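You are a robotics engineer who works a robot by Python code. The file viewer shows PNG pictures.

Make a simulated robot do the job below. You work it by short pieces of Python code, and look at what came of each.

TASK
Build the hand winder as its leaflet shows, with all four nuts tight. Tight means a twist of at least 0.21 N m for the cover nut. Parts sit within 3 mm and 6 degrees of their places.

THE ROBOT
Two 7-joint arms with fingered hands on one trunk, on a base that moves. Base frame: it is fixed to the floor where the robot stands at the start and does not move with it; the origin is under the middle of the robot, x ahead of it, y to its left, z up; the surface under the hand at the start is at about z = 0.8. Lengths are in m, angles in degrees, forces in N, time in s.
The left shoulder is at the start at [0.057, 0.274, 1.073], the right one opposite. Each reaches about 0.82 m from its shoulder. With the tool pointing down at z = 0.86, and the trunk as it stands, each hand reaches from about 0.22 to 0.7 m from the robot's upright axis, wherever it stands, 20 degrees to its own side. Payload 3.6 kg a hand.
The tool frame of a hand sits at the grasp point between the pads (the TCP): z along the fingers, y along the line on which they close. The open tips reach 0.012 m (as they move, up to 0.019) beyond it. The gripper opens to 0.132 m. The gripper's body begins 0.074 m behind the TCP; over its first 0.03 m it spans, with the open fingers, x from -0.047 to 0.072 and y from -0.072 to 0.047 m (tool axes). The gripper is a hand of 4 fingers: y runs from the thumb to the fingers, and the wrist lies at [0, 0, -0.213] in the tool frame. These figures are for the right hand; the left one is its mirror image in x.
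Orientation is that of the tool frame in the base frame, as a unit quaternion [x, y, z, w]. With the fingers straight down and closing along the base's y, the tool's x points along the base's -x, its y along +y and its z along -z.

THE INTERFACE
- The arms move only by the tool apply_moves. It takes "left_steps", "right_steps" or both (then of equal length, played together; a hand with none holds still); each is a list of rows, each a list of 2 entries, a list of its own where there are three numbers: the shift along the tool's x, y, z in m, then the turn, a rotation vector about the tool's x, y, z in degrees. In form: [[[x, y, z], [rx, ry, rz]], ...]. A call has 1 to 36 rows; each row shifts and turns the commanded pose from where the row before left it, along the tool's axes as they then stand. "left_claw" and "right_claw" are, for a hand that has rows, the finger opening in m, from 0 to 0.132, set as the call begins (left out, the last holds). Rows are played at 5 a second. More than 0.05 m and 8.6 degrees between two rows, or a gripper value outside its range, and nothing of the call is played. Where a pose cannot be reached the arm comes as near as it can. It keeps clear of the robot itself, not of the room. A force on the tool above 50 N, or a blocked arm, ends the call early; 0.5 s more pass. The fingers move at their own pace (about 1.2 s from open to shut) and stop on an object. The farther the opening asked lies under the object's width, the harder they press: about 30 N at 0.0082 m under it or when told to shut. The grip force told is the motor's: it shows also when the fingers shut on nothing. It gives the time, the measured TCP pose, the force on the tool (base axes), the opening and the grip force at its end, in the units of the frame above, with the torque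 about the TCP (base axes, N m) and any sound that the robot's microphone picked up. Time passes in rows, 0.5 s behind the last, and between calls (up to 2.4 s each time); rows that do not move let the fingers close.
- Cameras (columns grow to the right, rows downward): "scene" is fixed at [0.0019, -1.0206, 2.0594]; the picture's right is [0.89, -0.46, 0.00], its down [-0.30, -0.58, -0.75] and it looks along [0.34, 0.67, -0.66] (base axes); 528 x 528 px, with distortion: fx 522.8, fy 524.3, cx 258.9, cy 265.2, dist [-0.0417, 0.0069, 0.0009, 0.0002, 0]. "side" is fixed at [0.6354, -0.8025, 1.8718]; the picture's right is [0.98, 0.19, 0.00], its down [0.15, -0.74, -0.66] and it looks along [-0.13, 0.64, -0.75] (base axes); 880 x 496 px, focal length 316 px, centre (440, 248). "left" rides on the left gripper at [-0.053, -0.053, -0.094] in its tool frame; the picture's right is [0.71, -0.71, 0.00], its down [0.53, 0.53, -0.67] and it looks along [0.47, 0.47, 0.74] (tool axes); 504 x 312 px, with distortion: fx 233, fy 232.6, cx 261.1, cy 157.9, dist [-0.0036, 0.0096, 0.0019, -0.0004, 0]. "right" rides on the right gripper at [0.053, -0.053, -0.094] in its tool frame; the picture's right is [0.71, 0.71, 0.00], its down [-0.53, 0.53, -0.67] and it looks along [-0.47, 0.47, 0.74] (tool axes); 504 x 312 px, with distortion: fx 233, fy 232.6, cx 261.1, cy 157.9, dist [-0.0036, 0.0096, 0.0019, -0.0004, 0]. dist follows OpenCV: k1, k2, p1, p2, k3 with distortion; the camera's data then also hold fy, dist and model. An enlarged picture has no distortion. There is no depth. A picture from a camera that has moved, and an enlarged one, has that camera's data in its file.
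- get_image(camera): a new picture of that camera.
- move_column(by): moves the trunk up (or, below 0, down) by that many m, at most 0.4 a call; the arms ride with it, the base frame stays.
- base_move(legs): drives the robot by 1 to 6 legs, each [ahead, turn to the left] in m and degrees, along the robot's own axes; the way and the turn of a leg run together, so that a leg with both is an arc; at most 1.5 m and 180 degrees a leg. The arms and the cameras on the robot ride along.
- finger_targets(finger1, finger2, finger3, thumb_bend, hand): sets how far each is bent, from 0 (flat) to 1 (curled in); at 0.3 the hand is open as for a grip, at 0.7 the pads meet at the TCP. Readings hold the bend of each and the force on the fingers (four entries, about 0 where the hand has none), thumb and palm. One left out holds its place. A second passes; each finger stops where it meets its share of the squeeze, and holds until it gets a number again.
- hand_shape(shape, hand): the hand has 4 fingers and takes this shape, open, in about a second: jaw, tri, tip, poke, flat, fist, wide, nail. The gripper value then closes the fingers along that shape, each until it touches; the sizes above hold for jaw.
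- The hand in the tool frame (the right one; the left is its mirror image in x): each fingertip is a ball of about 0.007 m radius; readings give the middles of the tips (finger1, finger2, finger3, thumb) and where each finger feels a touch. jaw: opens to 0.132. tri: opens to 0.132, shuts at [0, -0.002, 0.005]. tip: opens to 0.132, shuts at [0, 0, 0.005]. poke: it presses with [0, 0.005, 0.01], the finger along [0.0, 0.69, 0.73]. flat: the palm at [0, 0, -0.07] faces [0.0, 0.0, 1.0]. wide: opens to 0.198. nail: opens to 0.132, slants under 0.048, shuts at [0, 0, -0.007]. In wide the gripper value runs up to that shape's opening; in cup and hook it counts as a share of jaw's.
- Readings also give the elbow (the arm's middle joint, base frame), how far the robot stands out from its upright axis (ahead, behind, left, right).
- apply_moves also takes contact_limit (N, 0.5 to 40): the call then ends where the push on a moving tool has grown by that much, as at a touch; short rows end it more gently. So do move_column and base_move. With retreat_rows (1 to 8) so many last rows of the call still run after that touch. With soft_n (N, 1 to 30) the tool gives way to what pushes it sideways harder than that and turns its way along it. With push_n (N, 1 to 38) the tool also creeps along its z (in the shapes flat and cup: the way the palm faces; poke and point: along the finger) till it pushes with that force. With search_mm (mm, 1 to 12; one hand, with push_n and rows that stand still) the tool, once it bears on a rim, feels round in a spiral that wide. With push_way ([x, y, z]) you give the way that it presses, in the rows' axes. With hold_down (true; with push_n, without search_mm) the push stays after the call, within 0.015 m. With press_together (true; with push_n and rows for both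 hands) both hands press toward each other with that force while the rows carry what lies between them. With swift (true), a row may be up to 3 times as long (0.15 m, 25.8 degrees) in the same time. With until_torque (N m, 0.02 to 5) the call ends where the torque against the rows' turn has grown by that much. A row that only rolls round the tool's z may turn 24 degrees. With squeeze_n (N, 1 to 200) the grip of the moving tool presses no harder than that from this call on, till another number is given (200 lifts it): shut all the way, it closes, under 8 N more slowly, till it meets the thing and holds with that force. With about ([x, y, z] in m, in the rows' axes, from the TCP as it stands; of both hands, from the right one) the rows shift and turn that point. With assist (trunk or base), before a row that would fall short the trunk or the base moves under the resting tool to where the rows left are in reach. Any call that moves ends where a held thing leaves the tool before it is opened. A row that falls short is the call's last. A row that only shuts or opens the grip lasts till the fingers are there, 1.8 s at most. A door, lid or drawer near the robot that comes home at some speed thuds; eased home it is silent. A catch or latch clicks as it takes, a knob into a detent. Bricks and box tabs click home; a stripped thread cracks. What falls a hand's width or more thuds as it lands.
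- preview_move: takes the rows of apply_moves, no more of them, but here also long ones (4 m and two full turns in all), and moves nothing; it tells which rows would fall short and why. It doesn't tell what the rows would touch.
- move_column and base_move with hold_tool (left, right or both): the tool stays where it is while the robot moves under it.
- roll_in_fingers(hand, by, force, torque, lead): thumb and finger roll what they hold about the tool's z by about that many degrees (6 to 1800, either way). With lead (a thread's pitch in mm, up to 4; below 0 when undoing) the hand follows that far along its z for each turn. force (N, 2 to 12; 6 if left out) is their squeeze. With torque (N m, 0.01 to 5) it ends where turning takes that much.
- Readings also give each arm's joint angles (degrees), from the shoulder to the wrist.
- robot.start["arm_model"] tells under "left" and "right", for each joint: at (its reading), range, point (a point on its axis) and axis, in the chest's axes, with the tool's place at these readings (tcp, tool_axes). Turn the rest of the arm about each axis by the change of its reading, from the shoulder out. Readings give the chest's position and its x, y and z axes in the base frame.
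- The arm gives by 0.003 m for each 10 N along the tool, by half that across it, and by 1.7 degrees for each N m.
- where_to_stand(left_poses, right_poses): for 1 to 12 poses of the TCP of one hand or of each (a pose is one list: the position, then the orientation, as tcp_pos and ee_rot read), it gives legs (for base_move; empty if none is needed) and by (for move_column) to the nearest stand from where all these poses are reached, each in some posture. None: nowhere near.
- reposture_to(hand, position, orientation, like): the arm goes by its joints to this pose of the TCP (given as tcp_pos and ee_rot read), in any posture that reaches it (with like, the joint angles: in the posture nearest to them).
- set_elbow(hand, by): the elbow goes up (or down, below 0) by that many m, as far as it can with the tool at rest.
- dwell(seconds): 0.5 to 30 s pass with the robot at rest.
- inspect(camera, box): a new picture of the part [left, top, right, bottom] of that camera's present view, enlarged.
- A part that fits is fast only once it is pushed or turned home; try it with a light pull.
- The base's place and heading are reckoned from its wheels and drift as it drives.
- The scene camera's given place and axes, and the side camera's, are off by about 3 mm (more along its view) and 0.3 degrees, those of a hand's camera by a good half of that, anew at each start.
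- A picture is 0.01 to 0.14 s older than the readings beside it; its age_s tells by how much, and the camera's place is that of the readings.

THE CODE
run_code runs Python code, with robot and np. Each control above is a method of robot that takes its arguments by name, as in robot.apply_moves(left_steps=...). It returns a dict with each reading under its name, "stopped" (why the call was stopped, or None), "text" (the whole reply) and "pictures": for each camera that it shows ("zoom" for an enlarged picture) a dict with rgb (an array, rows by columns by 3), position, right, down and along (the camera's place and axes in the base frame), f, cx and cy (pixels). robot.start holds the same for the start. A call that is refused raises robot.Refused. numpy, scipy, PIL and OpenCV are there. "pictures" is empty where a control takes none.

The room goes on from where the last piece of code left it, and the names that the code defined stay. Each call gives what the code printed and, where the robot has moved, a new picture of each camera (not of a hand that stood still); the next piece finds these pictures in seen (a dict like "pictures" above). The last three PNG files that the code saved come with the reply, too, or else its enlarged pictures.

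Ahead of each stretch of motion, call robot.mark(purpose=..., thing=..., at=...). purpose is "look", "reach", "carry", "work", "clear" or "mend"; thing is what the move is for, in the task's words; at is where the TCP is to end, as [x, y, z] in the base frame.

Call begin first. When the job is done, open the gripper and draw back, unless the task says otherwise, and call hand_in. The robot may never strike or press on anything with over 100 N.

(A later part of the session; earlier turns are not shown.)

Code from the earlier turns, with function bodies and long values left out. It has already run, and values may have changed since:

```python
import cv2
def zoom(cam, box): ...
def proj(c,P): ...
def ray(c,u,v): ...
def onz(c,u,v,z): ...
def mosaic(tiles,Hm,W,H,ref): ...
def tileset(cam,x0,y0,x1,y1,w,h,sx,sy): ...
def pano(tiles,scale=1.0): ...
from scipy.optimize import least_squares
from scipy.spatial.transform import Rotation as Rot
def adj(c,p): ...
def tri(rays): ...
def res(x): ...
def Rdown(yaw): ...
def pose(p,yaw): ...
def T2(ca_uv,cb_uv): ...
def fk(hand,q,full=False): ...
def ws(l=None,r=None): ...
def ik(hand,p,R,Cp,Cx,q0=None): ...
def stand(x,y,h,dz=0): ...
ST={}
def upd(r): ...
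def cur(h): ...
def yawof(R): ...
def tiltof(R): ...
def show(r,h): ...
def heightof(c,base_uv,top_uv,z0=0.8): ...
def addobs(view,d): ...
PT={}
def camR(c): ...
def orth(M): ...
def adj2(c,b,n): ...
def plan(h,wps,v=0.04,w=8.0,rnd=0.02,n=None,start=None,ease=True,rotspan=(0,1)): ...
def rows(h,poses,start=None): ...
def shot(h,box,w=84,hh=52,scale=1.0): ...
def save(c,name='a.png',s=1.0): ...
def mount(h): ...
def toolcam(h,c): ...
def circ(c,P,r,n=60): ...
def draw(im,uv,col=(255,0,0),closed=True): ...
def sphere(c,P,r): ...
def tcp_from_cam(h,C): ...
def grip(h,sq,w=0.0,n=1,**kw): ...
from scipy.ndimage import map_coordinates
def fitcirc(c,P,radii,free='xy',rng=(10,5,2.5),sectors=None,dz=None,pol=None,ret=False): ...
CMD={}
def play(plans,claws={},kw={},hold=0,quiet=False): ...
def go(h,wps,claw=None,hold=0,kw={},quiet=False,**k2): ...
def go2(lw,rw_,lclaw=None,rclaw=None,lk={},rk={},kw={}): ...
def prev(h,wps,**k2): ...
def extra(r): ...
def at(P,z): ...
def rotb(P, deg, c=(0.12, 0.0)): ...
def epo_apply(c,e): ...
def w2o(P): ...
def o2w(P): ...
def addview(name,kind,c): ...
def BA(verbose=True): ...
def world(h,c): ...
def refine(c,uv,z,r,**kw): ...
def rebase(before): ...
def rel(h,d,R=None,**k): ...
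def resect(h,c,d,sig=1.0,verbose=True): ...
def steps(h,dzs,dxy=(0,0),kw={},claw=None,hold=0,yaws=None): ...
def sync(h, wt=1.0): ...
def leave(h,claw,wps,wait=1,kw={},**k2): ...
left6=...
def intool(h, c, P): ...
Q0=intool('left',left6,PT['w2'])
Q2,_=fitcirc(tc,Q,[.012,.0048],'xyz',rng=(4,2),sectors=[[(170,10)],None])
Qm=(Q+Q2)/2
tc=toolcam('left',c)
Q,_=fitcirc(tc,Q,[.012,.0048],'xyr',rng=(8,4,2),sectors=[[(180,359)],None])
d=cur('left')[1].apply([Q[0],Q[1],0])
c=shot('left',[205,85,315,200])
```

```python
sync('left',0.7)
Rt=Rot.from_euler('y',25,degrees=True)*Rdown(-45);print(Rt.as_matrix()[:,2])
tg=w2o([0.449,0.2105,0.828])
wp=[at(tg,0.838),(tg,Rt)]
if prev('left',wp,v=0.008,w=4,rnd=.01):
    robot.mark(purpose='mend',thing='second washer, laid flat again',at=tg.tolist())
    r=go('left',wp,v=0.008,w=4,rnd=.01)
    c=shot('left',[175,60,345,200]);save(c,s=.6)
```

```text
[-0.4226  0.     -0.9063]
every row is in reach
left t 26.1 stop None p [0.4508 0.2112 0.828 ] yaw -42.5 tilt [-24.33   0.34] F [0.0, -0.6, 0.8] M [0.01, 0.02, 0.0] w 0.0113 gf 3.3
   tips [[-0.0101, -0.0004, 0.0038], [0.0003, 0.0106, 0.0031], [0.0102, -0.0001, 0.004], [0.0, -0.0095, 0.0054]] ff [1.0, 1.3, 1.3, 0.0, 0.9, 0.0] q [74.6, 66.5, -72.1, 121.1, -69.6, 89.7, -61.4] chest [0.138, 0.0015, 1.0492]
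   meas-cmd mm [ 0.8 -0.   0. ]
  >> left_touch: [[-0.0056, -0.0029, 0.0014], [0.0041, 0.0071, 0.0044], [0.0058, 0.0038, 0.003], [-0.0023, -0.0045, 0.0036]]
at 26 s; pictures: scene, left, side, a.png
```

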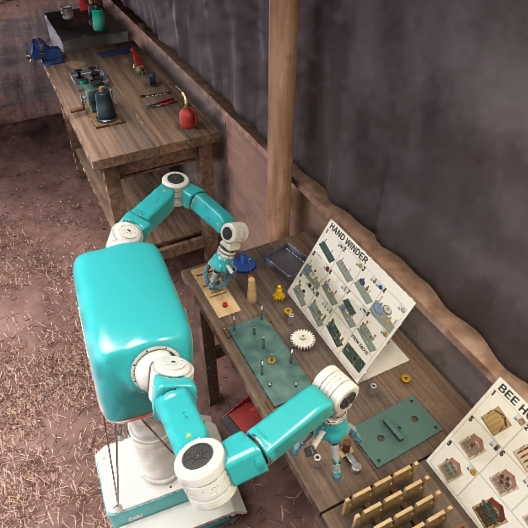

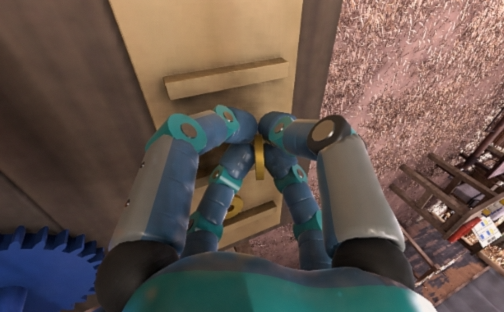

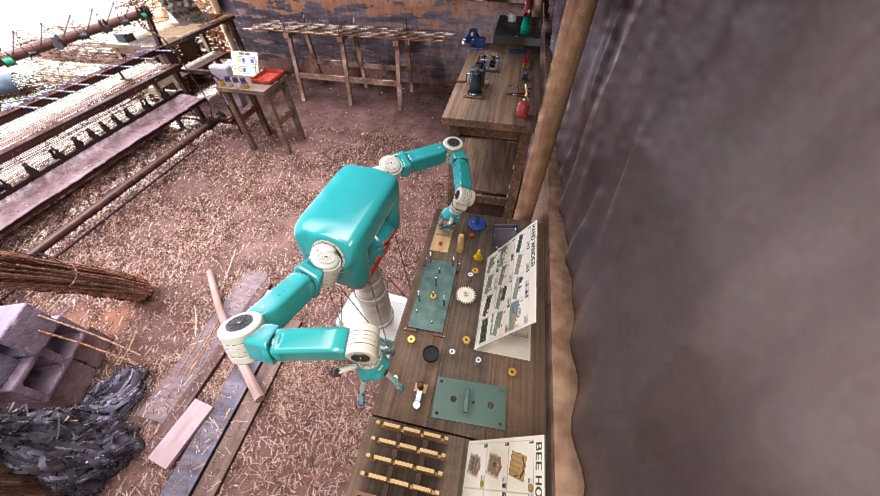

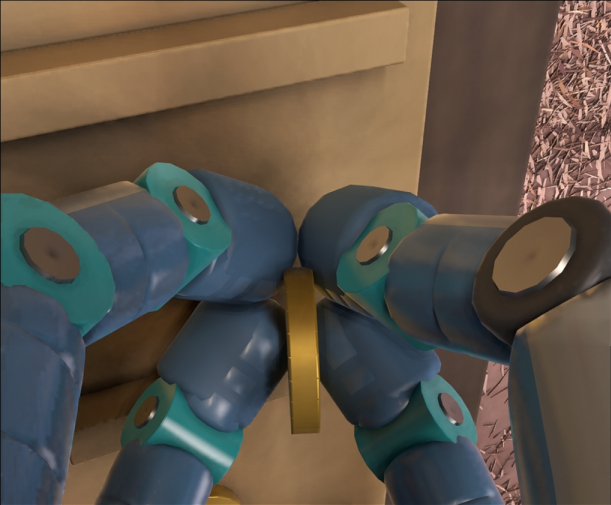

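```python
r=steps('left',[0,0],claw=0.034)
c=shot('left',[175,60,345,200]);save(c,s=.6)
```

```text
left t 27.5 stop None p [0.4506 0.2113 0.8281] yaw -42.5 tilt [-24.33   0.34] F [0.1, 0.2, 0.0] M [0.02, 0.01, 0.01] w 0.0329 gf 0.1
   tips [[-0.0228, 0.0005, 0.0047], [-0.0006, 0.023, 0.0053], [0.0231, -0.0002, 0.0049], [0.0001, -0.0226, 0.006]] ff [0.0, 0.1, 0.0, 0.0, 0.0, 0.0] q [74.6, 66.6, -72.1, 121.2, -69.6, 89.7, -61.3] chest [0.1379, 0.0015, 1.0492]
   meas-cmd mm [0.6 0.1 0.1]
  >> left_mean force: [0.08, -0.06, -0.14]
  >> right_mean force: [-0.09, -0.06, -0.01]
at 28 s; pictures: scene, left, side, a.png
```

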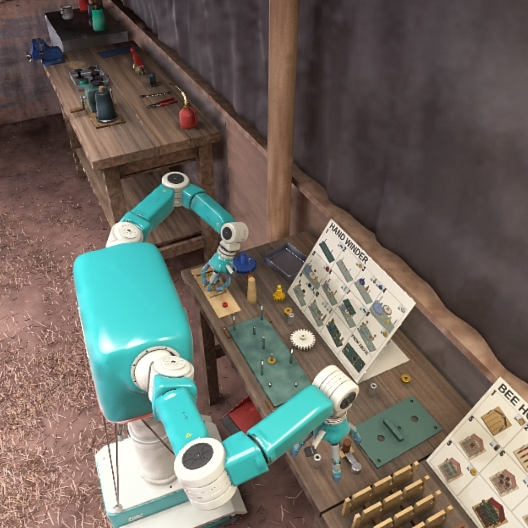

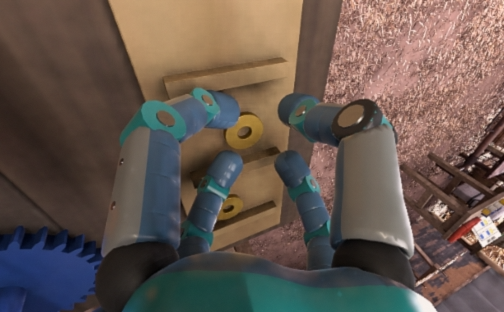

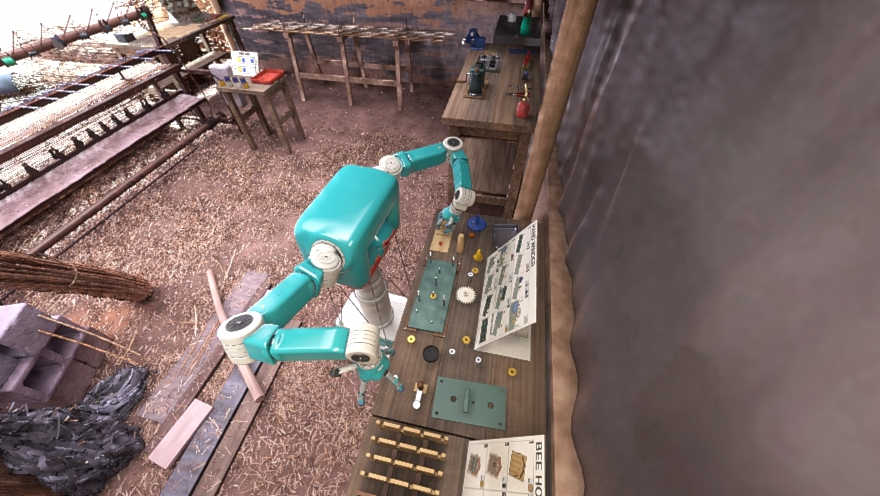

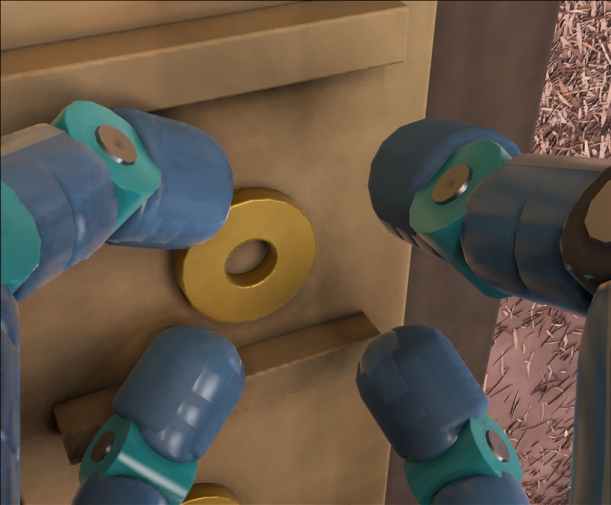

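```python
cw=world('left',c);W2=onz(cw,250/.6,263/.6,0.8085);W2,_=fitcirc(cw,W2,[.0118,.0046],'xy',rng=(8,4,2),sectors=[[(200,40)],None])
tg=w2o(at(W2,0.862))
wp=[(tg,-90)]
if prev('left',wp):
    robot.mark(purpose='reach',thing='second washer',at=at(tg,0.809))
    r=go('left',wp,v=0.015,rotspan=(0.1,1))
    r=upd(robot.hand_shape(shape='nail',hand='left'));show(r,'left');extra(r);print(ST['left_bend'])
```

```text
fit [0.4487 0.2136 0.8085] [0.0118 0.0046] inl 0.67 113
every row is in reach
left t 29.9 stop None p [0.4488 0.2149 0.8645] yaw -90.5 tilt [0.08 0.08] F [-0.5, -0.1, -0.5] M [0.01, -0.02, 0.0] w 0.0334 gf 0.0
   tips [[-0.0228, 0.0005, 0.0047], [-0.0006, 0.023, 0.0053], [0.0231, -0.0002, 0.0049], [0.0001, -0.0226, 0.006]] ff [0.0, 0.0, 0.0, 0.1, 0.0, 0.0] q [78.3, 74.1, -66.6, 141.2, -85.9, 86.0, -91.0] chest [0.1353, 0.0022, 1.0508]
   meas-cmd mm [-0.8  0.6  2.5]
left t 30.8 stop None p [0.4489 0.2148 0.8643] yaw -90.3 tilt [-0.08  0.08] F [1.0, 0.0, 0.4] M [-0.01, 0.02, -0.01] w 0.1252 gf 0.0
   tips [[-0.0883, 0.0007, -0.0042], [-0.0006, 0.0725, 0.0057], [0.0927, 0.0004, -0.0069], [-0.0002, -0.0723, 0.0042]] ff [0.0, 0.0, 0.0, 0.0, 0.0, 0.0] q [78.3, 74.1, -66.6, 141.2, -85.8, 86.0, -91.0] chest [0.1355, 0.0021, 1.0508]
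[0.14, 0.31, 0.08, 0.32]
at 31 s; pictures: scene, left, side
```

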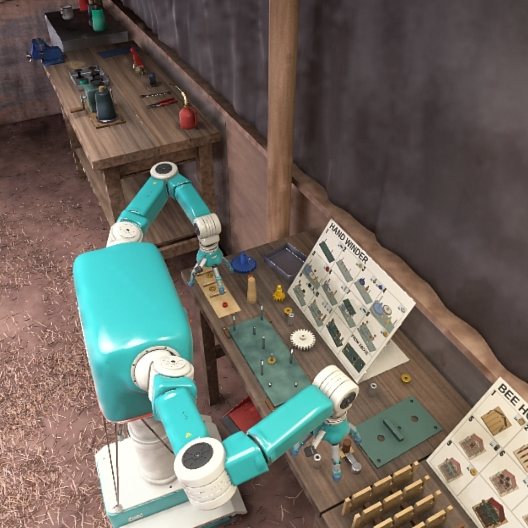

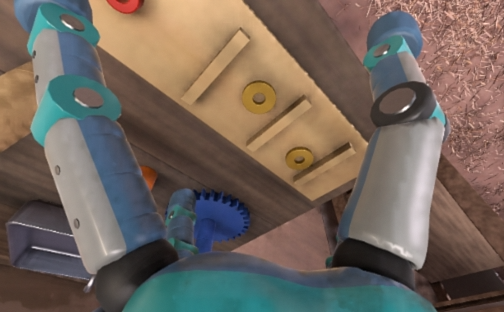

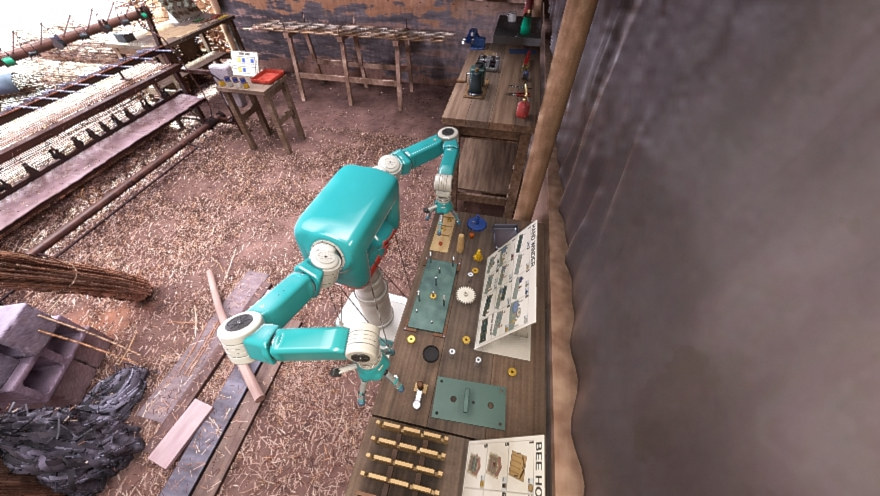

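```python
sync('left',0.5)
tg=w2o(at(W2,0.827))
r=go('left',[(tg,-65)],v=0.01,claw=0.034,hold=1)
left7=shot('left',[170,60,350,200]);save(left7,s=.8)
c=zoom('scene',[180,235,260,315]);save(c,'b.png')
```

```text
left t 32.8 stop None p [0.4484 0.2143 0.8268] yaw -65.4 tilt [-0.19  0.12] F [0.2, 0.8, -0.6] M [-0.03, 0.01, 0.01] w 0.0448 gf 3.3
   tips [[-0.0958, 0.0, -0.0095], [0.0007, 0.0259, -0.0073], [0.0956, 0.0008, -0.0105], [0.0, -0.027, -0.0055]] ff [0.0, 0.0, 0.1, 0.1, 0.0, 0.1] q [73.2, 72.2, -69.4, 140.9, -93.3, 84.0, -65.6] chest [0.1356, 0.0021, 1.0508]
   meas-cmd mm [-1.2  0.  -0.2]
at 33 s; pictures: scene, left, side, a.png, b.png
```

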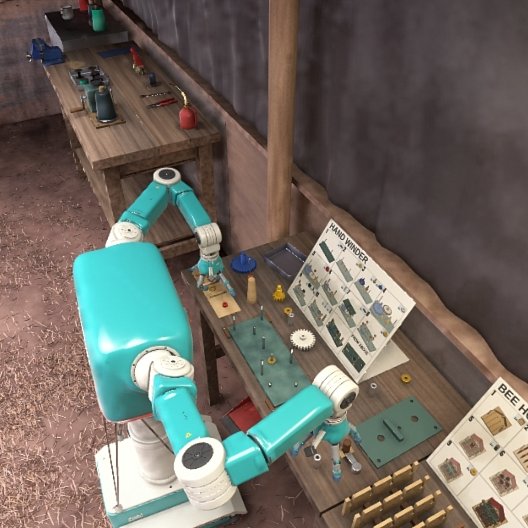

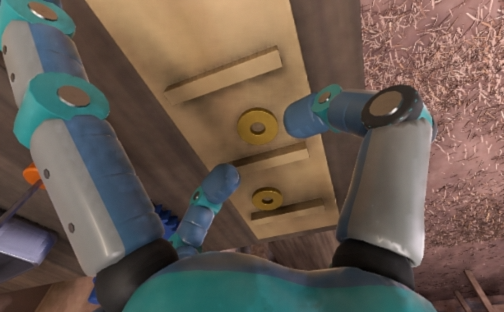

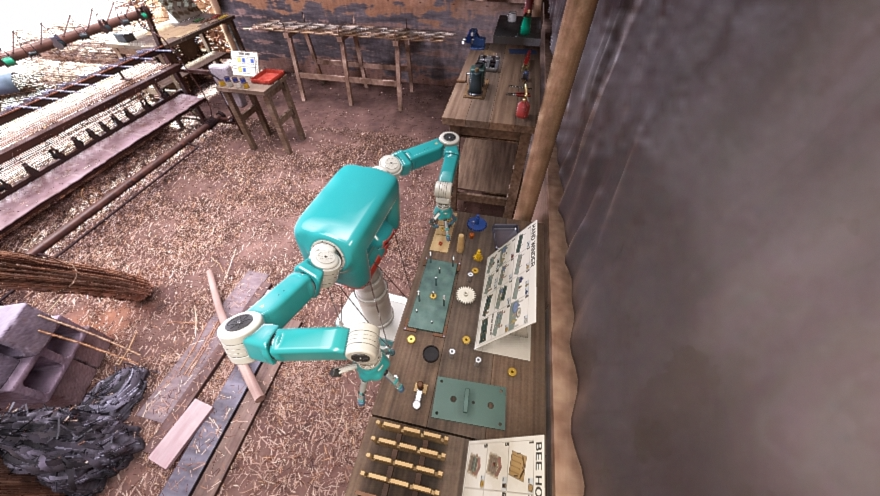

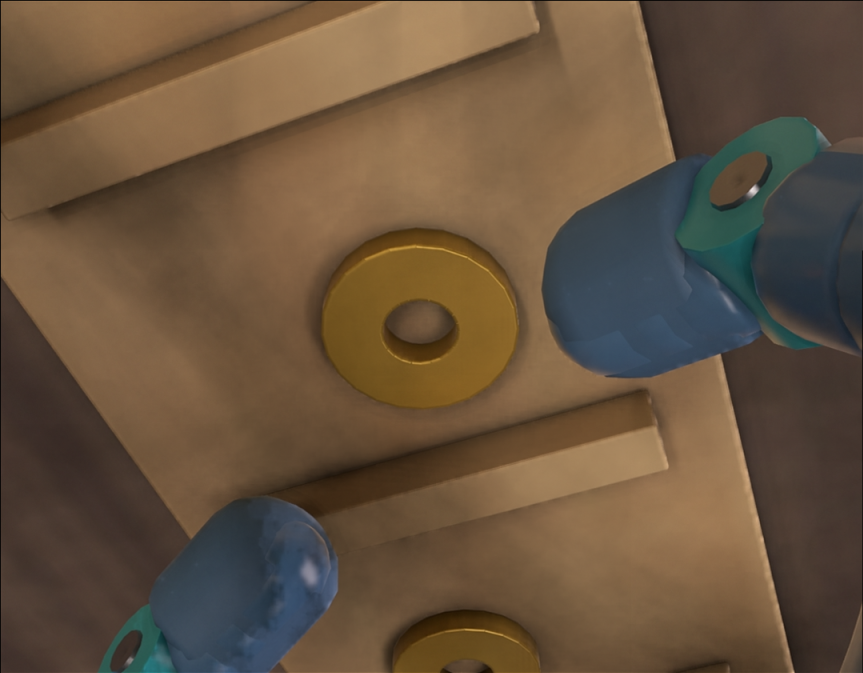

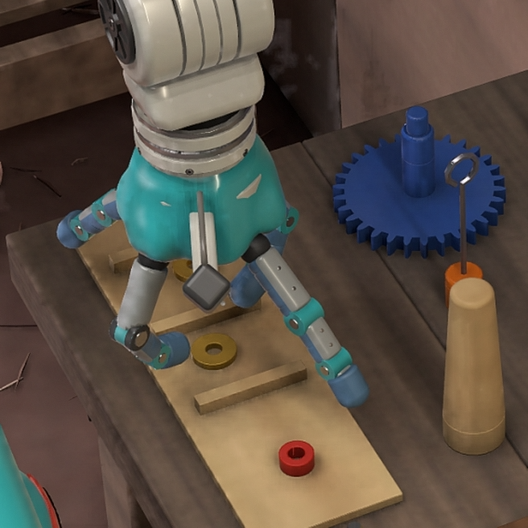

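```python
def tcpw(h,c):
    pc,Rc=tcp_from_cam(h,world(h,c));return (pc+o2w(c['tcp'][0]))/2,Rc
pw,Rw=tcpw('left',left7);tc=toolcam('left',left7)
Q=onz(tc,420/.8,331/.8,pw[2]-0.8087);Q,_=fitcirc(tc,Q,[.0118,.0046],'xy',rng=(8,4,2),sectors=[[(180,359)],None])
d=Rw.apply(Q);print(pw,d)
d[2]=0.8085-pw[2]
r=go('left',[(CMD['left'][0]+d,-69)],v=0.01)
r=steps('left',[0]*3,kw=dict(push_n=3))
c=shot('left',[190,90,330,200]);save(c,s=.7)
```

```text
fit [0.     0.001  0.0185] [0.0118 0.0046] inl 0.84 109
[0.4478 0.2139 0.8272] [ 0.0008  0.0004 -0.0185]
left t 33.8 stop None p [0.4495 0.214  0.809 ] yaw -69.2 tilt [-0.32 -0.06] F [-0.4, -0.1, 0.2] M [0.02, -0.01, 0.0] w 0.0343 gf 0.1
   tips [[-0.0947, 0.001, -0.0071], [0.0004, 0.0231, -0.0069], [0.0945, -0.0006, -0.008], [0.0003, -0.0247, -0.0074]] ff [0.1, 0.0, 0.0, 0.0, 0.1, 0.0] q [71.0, 71.1, -71.1, 140.2, -97.0, 83.1, -69.3] chest [0.1355, 0.0021, 1.0508]
   meas-cmd mm [-0.9 -0.7  0.7]
left t 34.7 stop None p [0.4512 0.2147 0.8046] yaw -69.1 tilt [-0.32 -0.06] F [0.1, -0.5, 1.1] M [0.02, -0.01, -0.01] w 0.0344 gf 0.1
   tips [[-0.0947, 0.001, -0.0071], [0.0004, 0.0231, -0.0069], [0.0945, -0.0006, -0.008], [0.0003, -0.0247, -0.0074]] ff [0.0, 0.9, 0.0, 0.0, 0.4, 0.0] q [70.7, 71.0, -71.3, 140.1, -97.5, 82.9, -69.4] chest [0.1355, 0.0021, 1.0508]
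   meas-cmd mm [ 0.8 -0.  -3.7]
  >> left_mean force: [0.08, 0.1, -0.11]
  >> left_touch: [-, [0.0005, 0.0207, -0.0005], -, [0.0002, -0.0239, 0.0004]]
  >> right_mean force: [0.06, 0.09, -0.27]
at 35 s; pictures: scene, left, side, a.png
```

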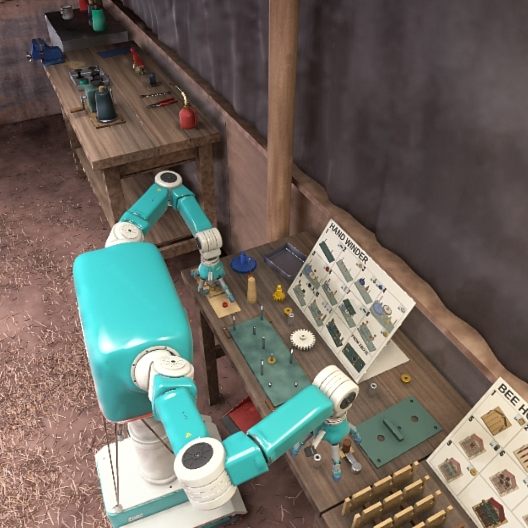

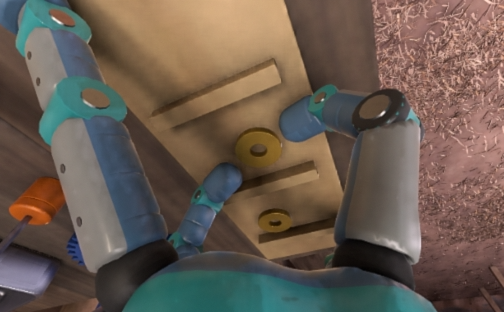

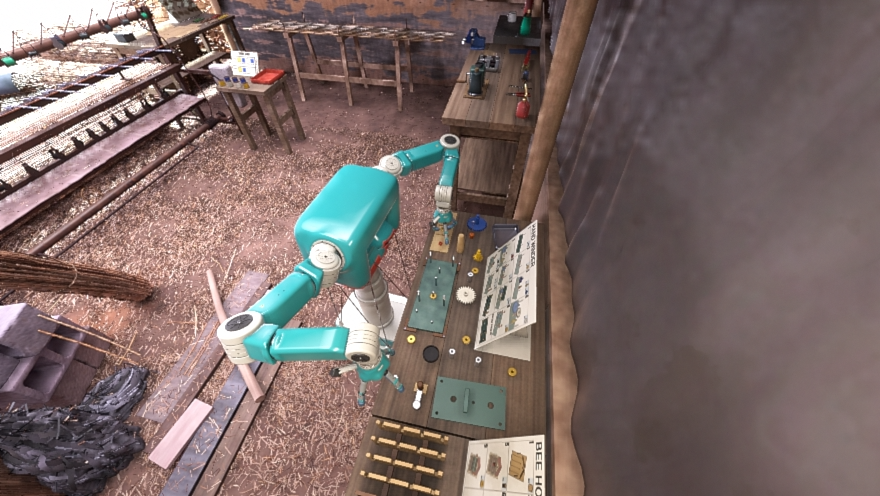

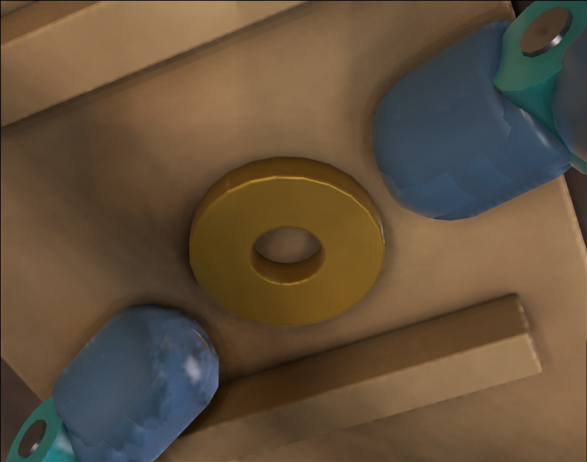

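```python
tc=toolcam('left',c)
Q=onz(tc,288/.7,255/.7,-0.004);Q,_=fitcirc(tc,Q,[.0118,.0046],'xy',rng=(8,4,2),sectors=[[(180,359)],None])
if abs(Q[0])<0.0015:
    r=steps('left',[0]*4,claw=0.0,kw=dict(push_n=3,squeeze_n=5))
    c=shot('left',[190,90,330,200]);save(c,s=.7)
```

```text
fit [-0.0012 -0.0012 -0.004 ] [0.0118 0.0046] inl 0.66 109
left t 36.3 stop None p [0.4508 0.2151 0.8056] yaw -69.1 tilt [-0.25  0.04] F [0.0, 0.6, 7.5] M [0.05, 0.02, -0.01] w 0.02 gf 5.5
   tips [[-0.0915, 0.0008, -0.0047], [0.0, 0.0146, -0.0069], [0.0897, -0.0002, -0.0046], [-0.0003, -0.0175, -0.0066]] ff [2.8, 3.5, 3.3, 0.0, 3.4, 0.0] q [70.7, 70.9, -71.3, 140.1, -97.4, 83.1, -69.4] chest [0.1352, 0.002, 1.0508]
   meas-cmd mm [-0.4  0.4  1. ]
  >> left_mean force: [-0.12, 0.33, 4.8]
  >> left_touch: [[-0.0911, 0.0003, -0.0008], [0.0022, 0.0111, -0.0016], [0.0898, -0.0005, 0.0019], [-0.0023, -0.0125, -0.0021]]
  >> right_mean force: [0.17, -0.08, 0.03]
at 36 s; pictures: scene, left, side, a.png
```

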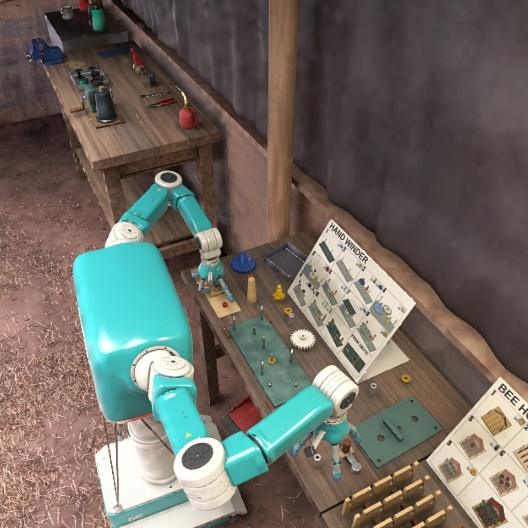

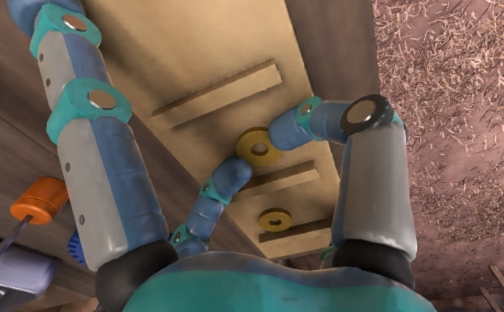

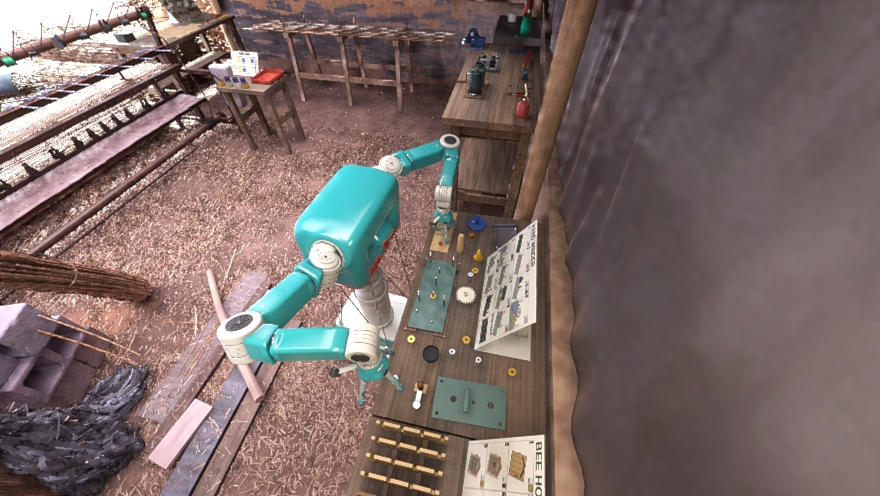

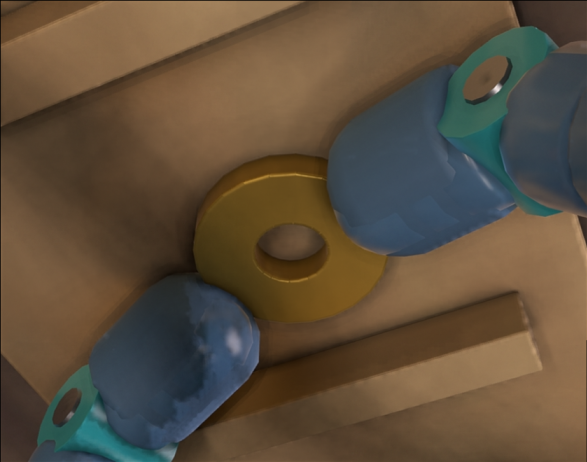

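```python
robot.mark(purpose='carry',thing='second washer to the middle axle',at=at(w2o(PT['A2']),0.822))
r=steps('left',[0.008,0.008,0.008])
c=shot('left',[190,90,330,200]);save(c,s=.7)
```

```text
left t 37.2 stop None p [0.4512 0.215  0.8276] yaw -69.1 tilt [-0.32 -0.06] F [0.0, 0.5, -0.3] M [0.03, 0.02, 0.01] w 0.0185 gf 5.3
   tips [[-0.0869, -0.0004, -0.0023], [-0.0003, 0.0137, -0.0065], [0.0853, -0.0001, -0.0006], [0.0004, -0.0158, -0.0076]] ff [0.0, 2.8, 0.0, 0.1, 2.8, 0.0] q [73.1, 72.3, -68.9, 140.7, -93.0, 84.3, -69.6] chest [0.1355, 0.0022, 1.0508]
   meas-cmd mm [ 0.4 -0.1 -2. ]
  >> left_touch: [-, [-0.0005, 0.01, -0.0006], -, [-0.0001, -0.0122, -0.0013]]
at 37 s; pictures: scene, left, side, a.png
```

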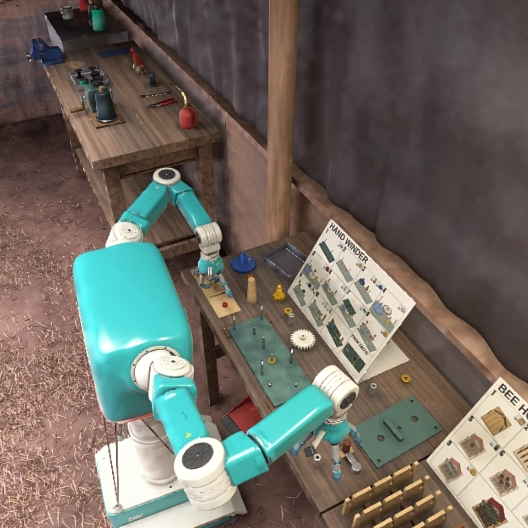

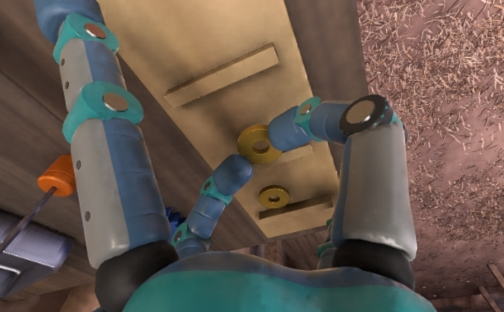

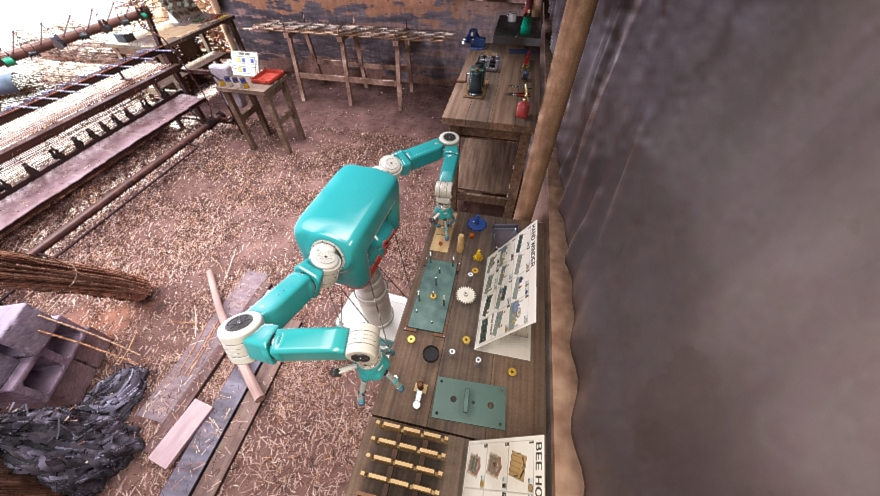

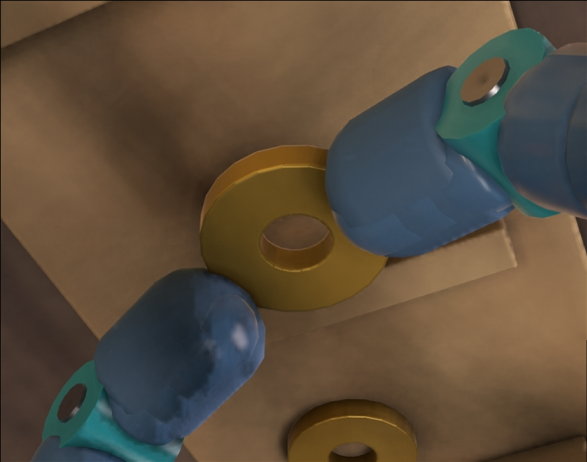

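```python
def fitring(c,P,radii,nrm=(0,0,1),sectors=None,rng=(8,4,2),zprior=None,tprior=10,dz=None,pol=None):
    im=cv2.GaussianBlur(c['rgb'].astype(np.float32),(0,0),1.0);x=np.r_[P,nrm[0],nrm[1]].astype(float);x0=x.copy()
    th=np.linspace(0,2*np.pi,72,endpoint=False);E=np.stack([np.cos(th),np.sin(th),0*th],1);radii=np.array(radii)
    dz=np.zeros(len(radii)) if dz is None else np.array(dz)
    def pts(x,J,A_): return x[:3]+Rot.from_rotvec([-x[4],x[3],0]).apply(radii[J][:,None]*E[A_]+np.outer(dz[J],[0,0,1]))
    for R_ in rng:
        M=[]
        for j in range(len(radii)):
            uv=proj(c,pts(x,np.full(72,j),np.arange(72)));tg=np.roll(uv,-1,0)-np.roll(uv,1,0);nr=np.stack([tg[:,1],-tg[:,0]],1);nr/=np.linalg.norm(nr,axis=1)[:,None]
            nr*=np.sign(((uv-uv.mean(0))*nr).sum(1))[:,None]
            s=np.arange(-R_-1,R_+1.01,.25);S=uv[:,None]+nr[:,None]*s[None,:,None]
            V=np.stack([map_coordinates(im[...,ch],[S[...,1],S[...,0]],order=1,mode='nearest') for ch in range(3)],-1)
            D=V[:,8:]-V[:,:-8];G=np.linalg.norm(D,axis=2)
            if pol is not None and pol[j]: G=np.clip(D.sum(2)*pol[j],0,None)
            i=G.argmax(1);ang=np.degrees(np.arctan2(-nr[:,1],nr[:,0]))%360
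            for a_ in range(72):
                if G[a_,i[a_]]<5: continue
                if sectors is not None and sectors[j] is not None and not any((ang[a_]-lo)%360<=(hi-lo)%360 for lo,hi in sectors[j]): continue
                M.append((j,a_,S[a_,i[a_]+4],nr[a_]))
        J=np.array([m[0] for m in M]);A_=np.array([m[1] for m in M]);U=np.array([m[2] for m in M]);N=np.array([m[3] for m in M])
        def f(x):
            e=((proj(c,pts(x,J,A_))-U)*N).sum(1);e=np.sign(e)*np.sqrt(np.log1p(e*e))/3
            return np.r_[e,(x[2]-x0[2])/(zprior or 1),(x[3:]-x0[3:])/np.radians(tprior)]
        s_=least_squares(f,x,x_scale=[1e-3]*3+[.02]*2);x=s_.x
    print('ring',(x[:3]*1e3).round(1),'tilt',np.degrees(x[3:]).round(1),'inl %.2f'%(np.abs(s_.fun[:-3])<.35).mean())
    return x,[proj(c,pts(x,np.full(72,j),np.arange(72))) for j in range(len(radii))]
tc=toolcam('left',c)
Q=onz(tc,297/.7,242/.7,-0.003)
x,cv_=fitring(tc,Q,[.0118,.0046],sectors=[[(90,215),(270,320)],None],rng=(14,8,4,2))
im=c['rgb'].copy()
for u in cv_: draw(im,u)
save(im,'b.png',.7)
p=CMD['left'][0];A2=w2o(PT['A2'])
wp=[at(p,0.915),at(A2,0.915),(at(A2,0.888),30)]
prev('left',wp,rnd=.04,rotspan=(0.15,0.9))
```

```text
ring [ 0.5 -1.  -0.3] tilt [-1.6 -0. ] inl 0.58
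every row is in reach
at 37 s; pictures: scene, side, b.png
```

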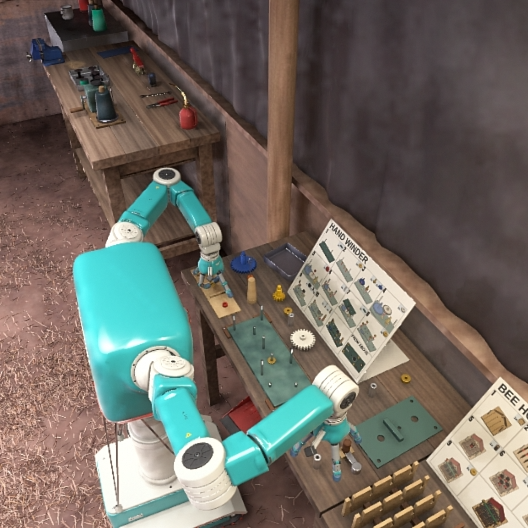

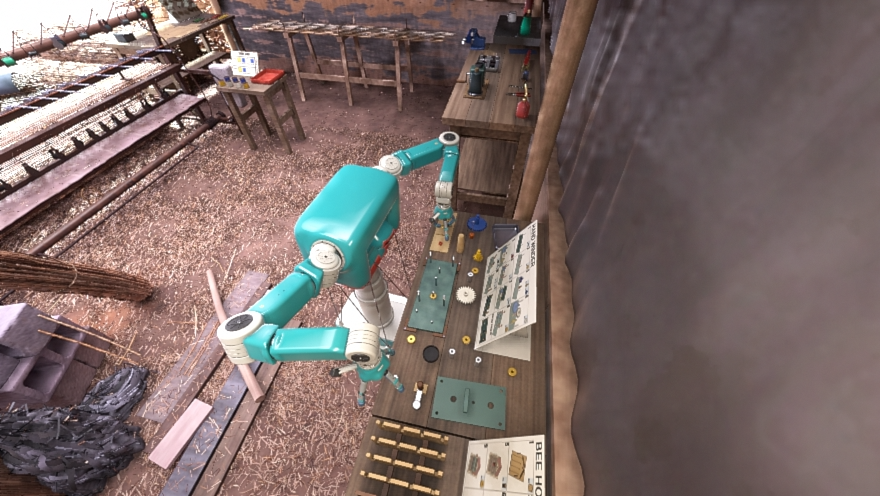

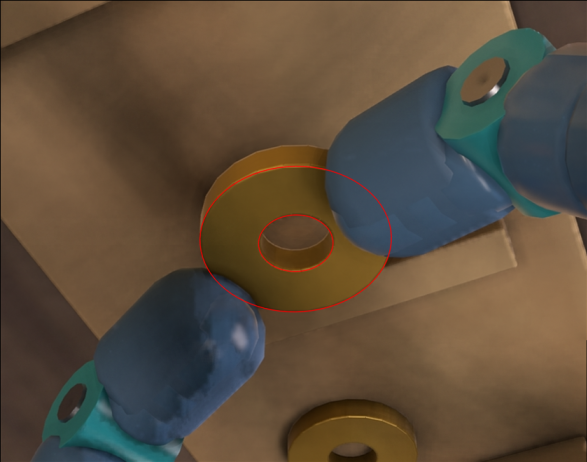

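```python
sync('left',0.5)
p=CMD['left'][0];A2=w2o(PT['A2'])
tg=A2-Rdown(30).apply([0.0002,-0.0012,0])
wp=[at(p,0.915),at(tg,0.915),(at(tg,0.884),30)]
r=go('left',wp,rnd=.04,rotspan=(0.1,0.92),w=8.4)
left8=shot('left',[130,0,400,220]);save(left8,s=.65)
```

```text
left t 41.1 stop None p [ 0.4813 -0.1025  0.8831] yaw 29.8 tilt [ 0.14 -0.08] F [0.0, 0.2, -0.3] M [0.04, -0.02, 0.02] w 0.0183 gf 5.2
   tips [[-0.0869, -0.0004, -0.0023], [-0.0003, 0.0137, -0.0065], [0.0853, -0.0001, -0.0006], [0.0004, -0.0158, -0.0076]] ff [0.1, 2.7, 0.1, 0.1, 2.7, 0.0] q [103.5, 15.4, -77.1, 89.5, -82.0, 85.5, 39.6] chest [0.1364, 0.0018, 1.0529]
   meas-cmd mm [-1.7 -1.3 -0.9]
  >> left_touch: [-, [0.0002, 0.0097, -0.0007], -, [-0.0003, -0.0118, -0.0008]]
at 41 s; pictures: scene, left, side, a.png
```

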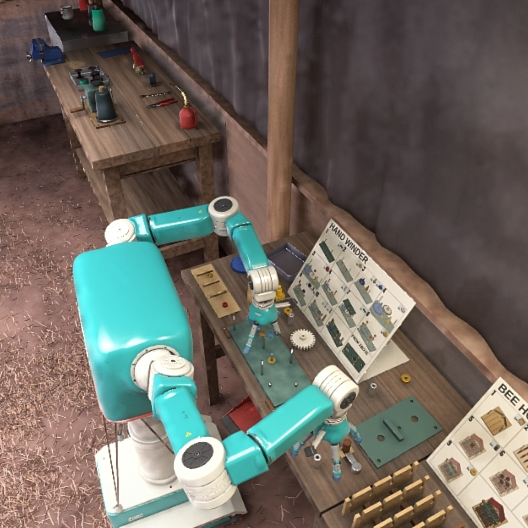

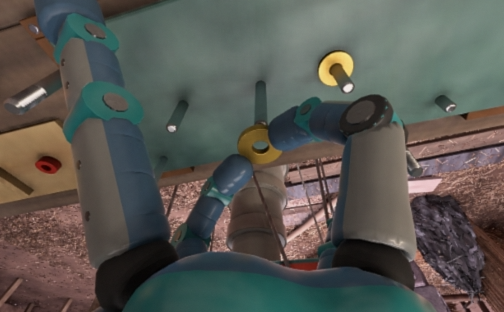

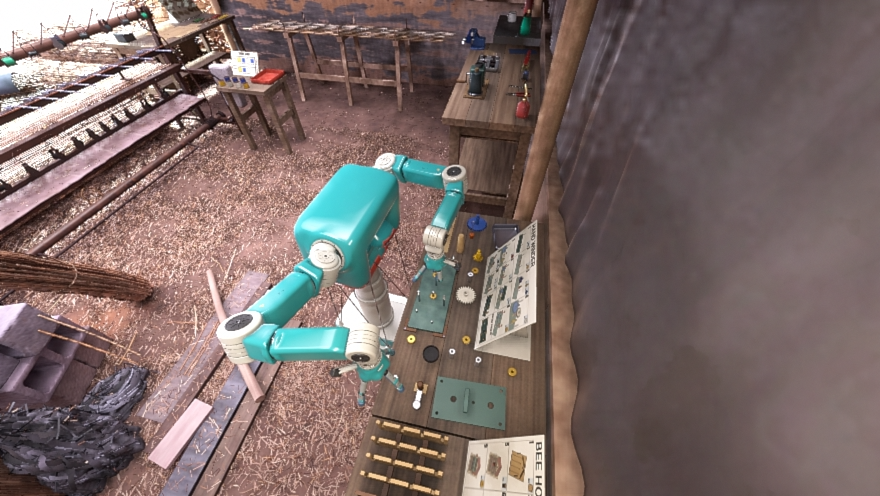

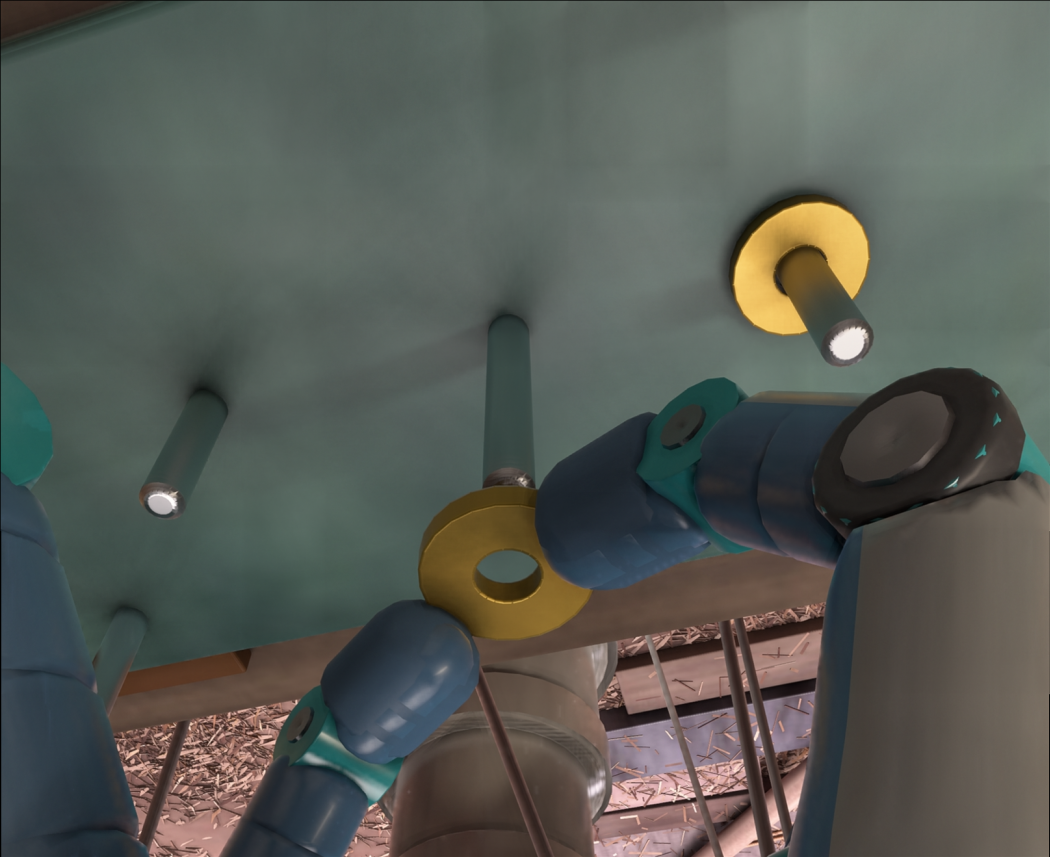

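```python
ZP=0.8113
def foot(c,n,uv=None,z=None,r=.004,rng=(10,5,2.5)):
    P=np.array(at(PT[n],ZP if z is None else z))
    dirv=proj(c,P-[0,0,.01])-proj(c,P);a=np.degrees(np.arctan2(-dirv[1],dirv[0]))
    Q,_,q=fitcirc(c,P if uv is None else onz(c,*uv,P[2]),[r],'xy',rng=rng,sectors=[[((a-75)%360,(a+75)%360)]],ret=True)
    print('  foot',n,((Q-P)*1e3).round(1),'%.2f'%q);return tuple(P),proj(c,Q)
c=world('left',left8);d={}
for n,uv,r_ in [('A1',(161,503),.0023),('A3',(849,343),.0025)]:
    d[n]=refine(c,np.array(uv)/.65,PT[n][2],r_);print(n,proj(c,PT[n]))
addview('left8','left',left8);addobs('left8',d)
C=resect('left',left8,d)
for n in('A1','A2','S1'):
    kk,uv=foot(C,n);d[kk]=uv
C=resect('left',left8,d)
tc=toolcam('left',left8)
Q=onz(tc,508/.65,576/.65,-0.001)
x,cv_=fitring(tc,Q,[.0118,.0046],sectors=[[(90,215),(270,320)],None],rng=(8,4,2),zprior=.001)
pe,Re=tcp_from_cam('left',C);hole=pe+Re.apply(x[:3]);print('tcp',pe,tcpw('left',left8)[0],'hole',hole,PT['A2'])
```

```text
ref [248. 774.] [248.  774.2] [0.0023] 0.76
A1 [217.1691 768.4741]
  ref [1306.  528.] [1305.6  528.4] [0.0026] 0.65
A3 [1273.2723  525.2465]
resect [ 1.1  2.6 -0.1] [ 0.09 -0.06 -0.21] res [-0.4 -0.5 -0.1  0.4]
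  foot A1 [-0.1  0.2  0. ] 0.81
  foot A2 [-0.2  0.   0. ] 1.00
  foot S1 [0.8 0.9 0. ] 0.62
resect [ 1.1  2.9 -0.2] [ 0.01 -0.06 -0.07] res [-1.4 -0.8 -0.2  1.6 -0.  -1.1 -0.5 -1.3  3.8  2. ]
ring [ 0.2 -1.5 -0.8] tilt [-2.7 -0.4] inl 0.87
tcp [ 0.4815 -0.1016  0.8835] [ 0.4804 -0.1039  0.8834] hole [ 0.4821 -0.103   0.8843] [ 0.4827 -0.103   0.8651]
at 41 s; pictures: none, as the robot has not moved
```

```python
r=steps('left',[-.004]*3+[-.002]*5+[-.005]*7,dxy=(0.0006,0.0),kw=dict(contact_limit=2.5))
c=shot('left',[190,90,330,220]);save(c,s=.6)
```

```text
left t 42.9 stop stopped in row 6 (left hand): the force on the tool changed by as much as was asked; the commanded pose now lies on the row's line, as far along as the tool got p [ 0.4816 -0.1024  0.868 ] yaw 29.8 tilt [ 0.14 -0.08] F [0.7, -0.5, -0.4] M [-0.01, -0.02, 0.02] w 0.0183 gf 4.7
   tips [[-0.0869, -0.0004, -0.0023], [0.0003, 0.0135, -0.0073], [0.0853, -0.0001, -0.0006], [0.0003, -0.0167, -0.0073]] ff [0.1, 2.6, 0.0, 0.0, 3.2, 0.1] q [102.3, 15.1, -78.2, 89.8, -83.3, 84.3, 39.8] chest [0.1363, 0.0018, 1.0529]
   meas-cmd mm [-2.  -1.2 41. ]
  >> left_touch: [-, [-0.0011, 0.0091, -0.0022], -, [0.0004, -0.0131, -0.002]]
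  >> stopped in row 6 (left hand): the force on the tool changed by as much as was asked; the commanded pose now lies on the row's line, as far along as the tool got
at 43 s; pictures: scene, left, side, a.png
```

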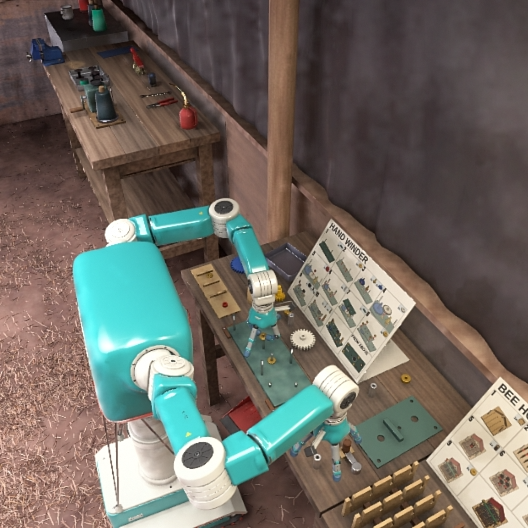

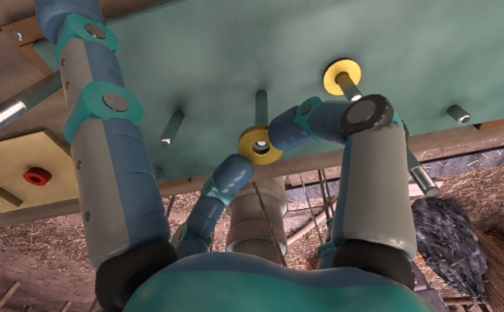

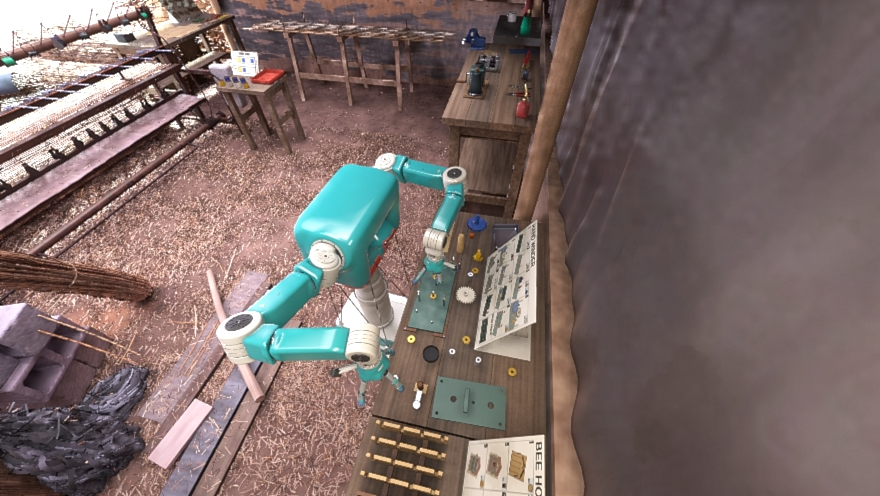

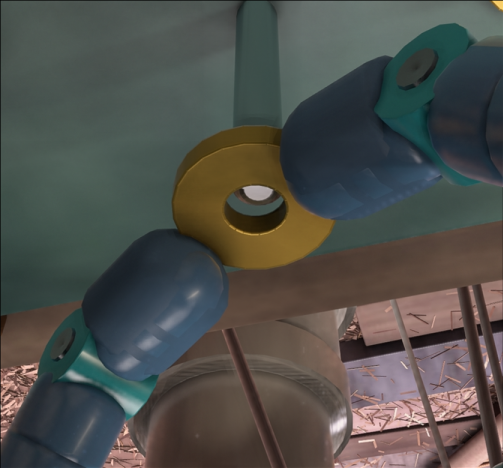

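```python
tc=toolcam('left',c)
Q=onz(tc,255/.6,209/.6,-0.002)
x,cv_=fitring(tc,Q,[.0118,.0046,.0045],dz=[0,0,.004],sectors=[[(90,215),(270,320)],None,[(200,340)]],rng=(8,4,2),zprior=.001)
zb=x[2]+.004
Qp=onz(tc,257.5/.6,191/.6,zb);Qp,rr=fitcirc(tc,Qp,[.0023],'xy',rng=(4,2),sectors=[[(170,10)]])
print('post-hole tool',(Qp-x[:3])*1e3,'base',cur('left')[1].apply(Qp-x[:3])*1e3)
im=c['rgb'].copy()
for u in cv_: draw(im,u)
draw(im,circ(tc,Qp,.0023),(0,255,0));draw(im,circ(tc,Qp+[0,0,.0018],.004),(0,255,0))
save(cv2.resize(im[180:470,270:580],None,fx=2.4,fy=2.4))
```

```text
ring [ 0.2 -1.7 -1.5] tilt [-1.6 -0.2] inl 0.79
fit [-0.0002 -0.0026  0.0025] [0.0023] inl 0.92 39
post-hole tool [-0.4068 -0.9257  4.    ] base [ 0.8228 -0.6069 -3.9971]
at 43 s; pictures: a.png
```

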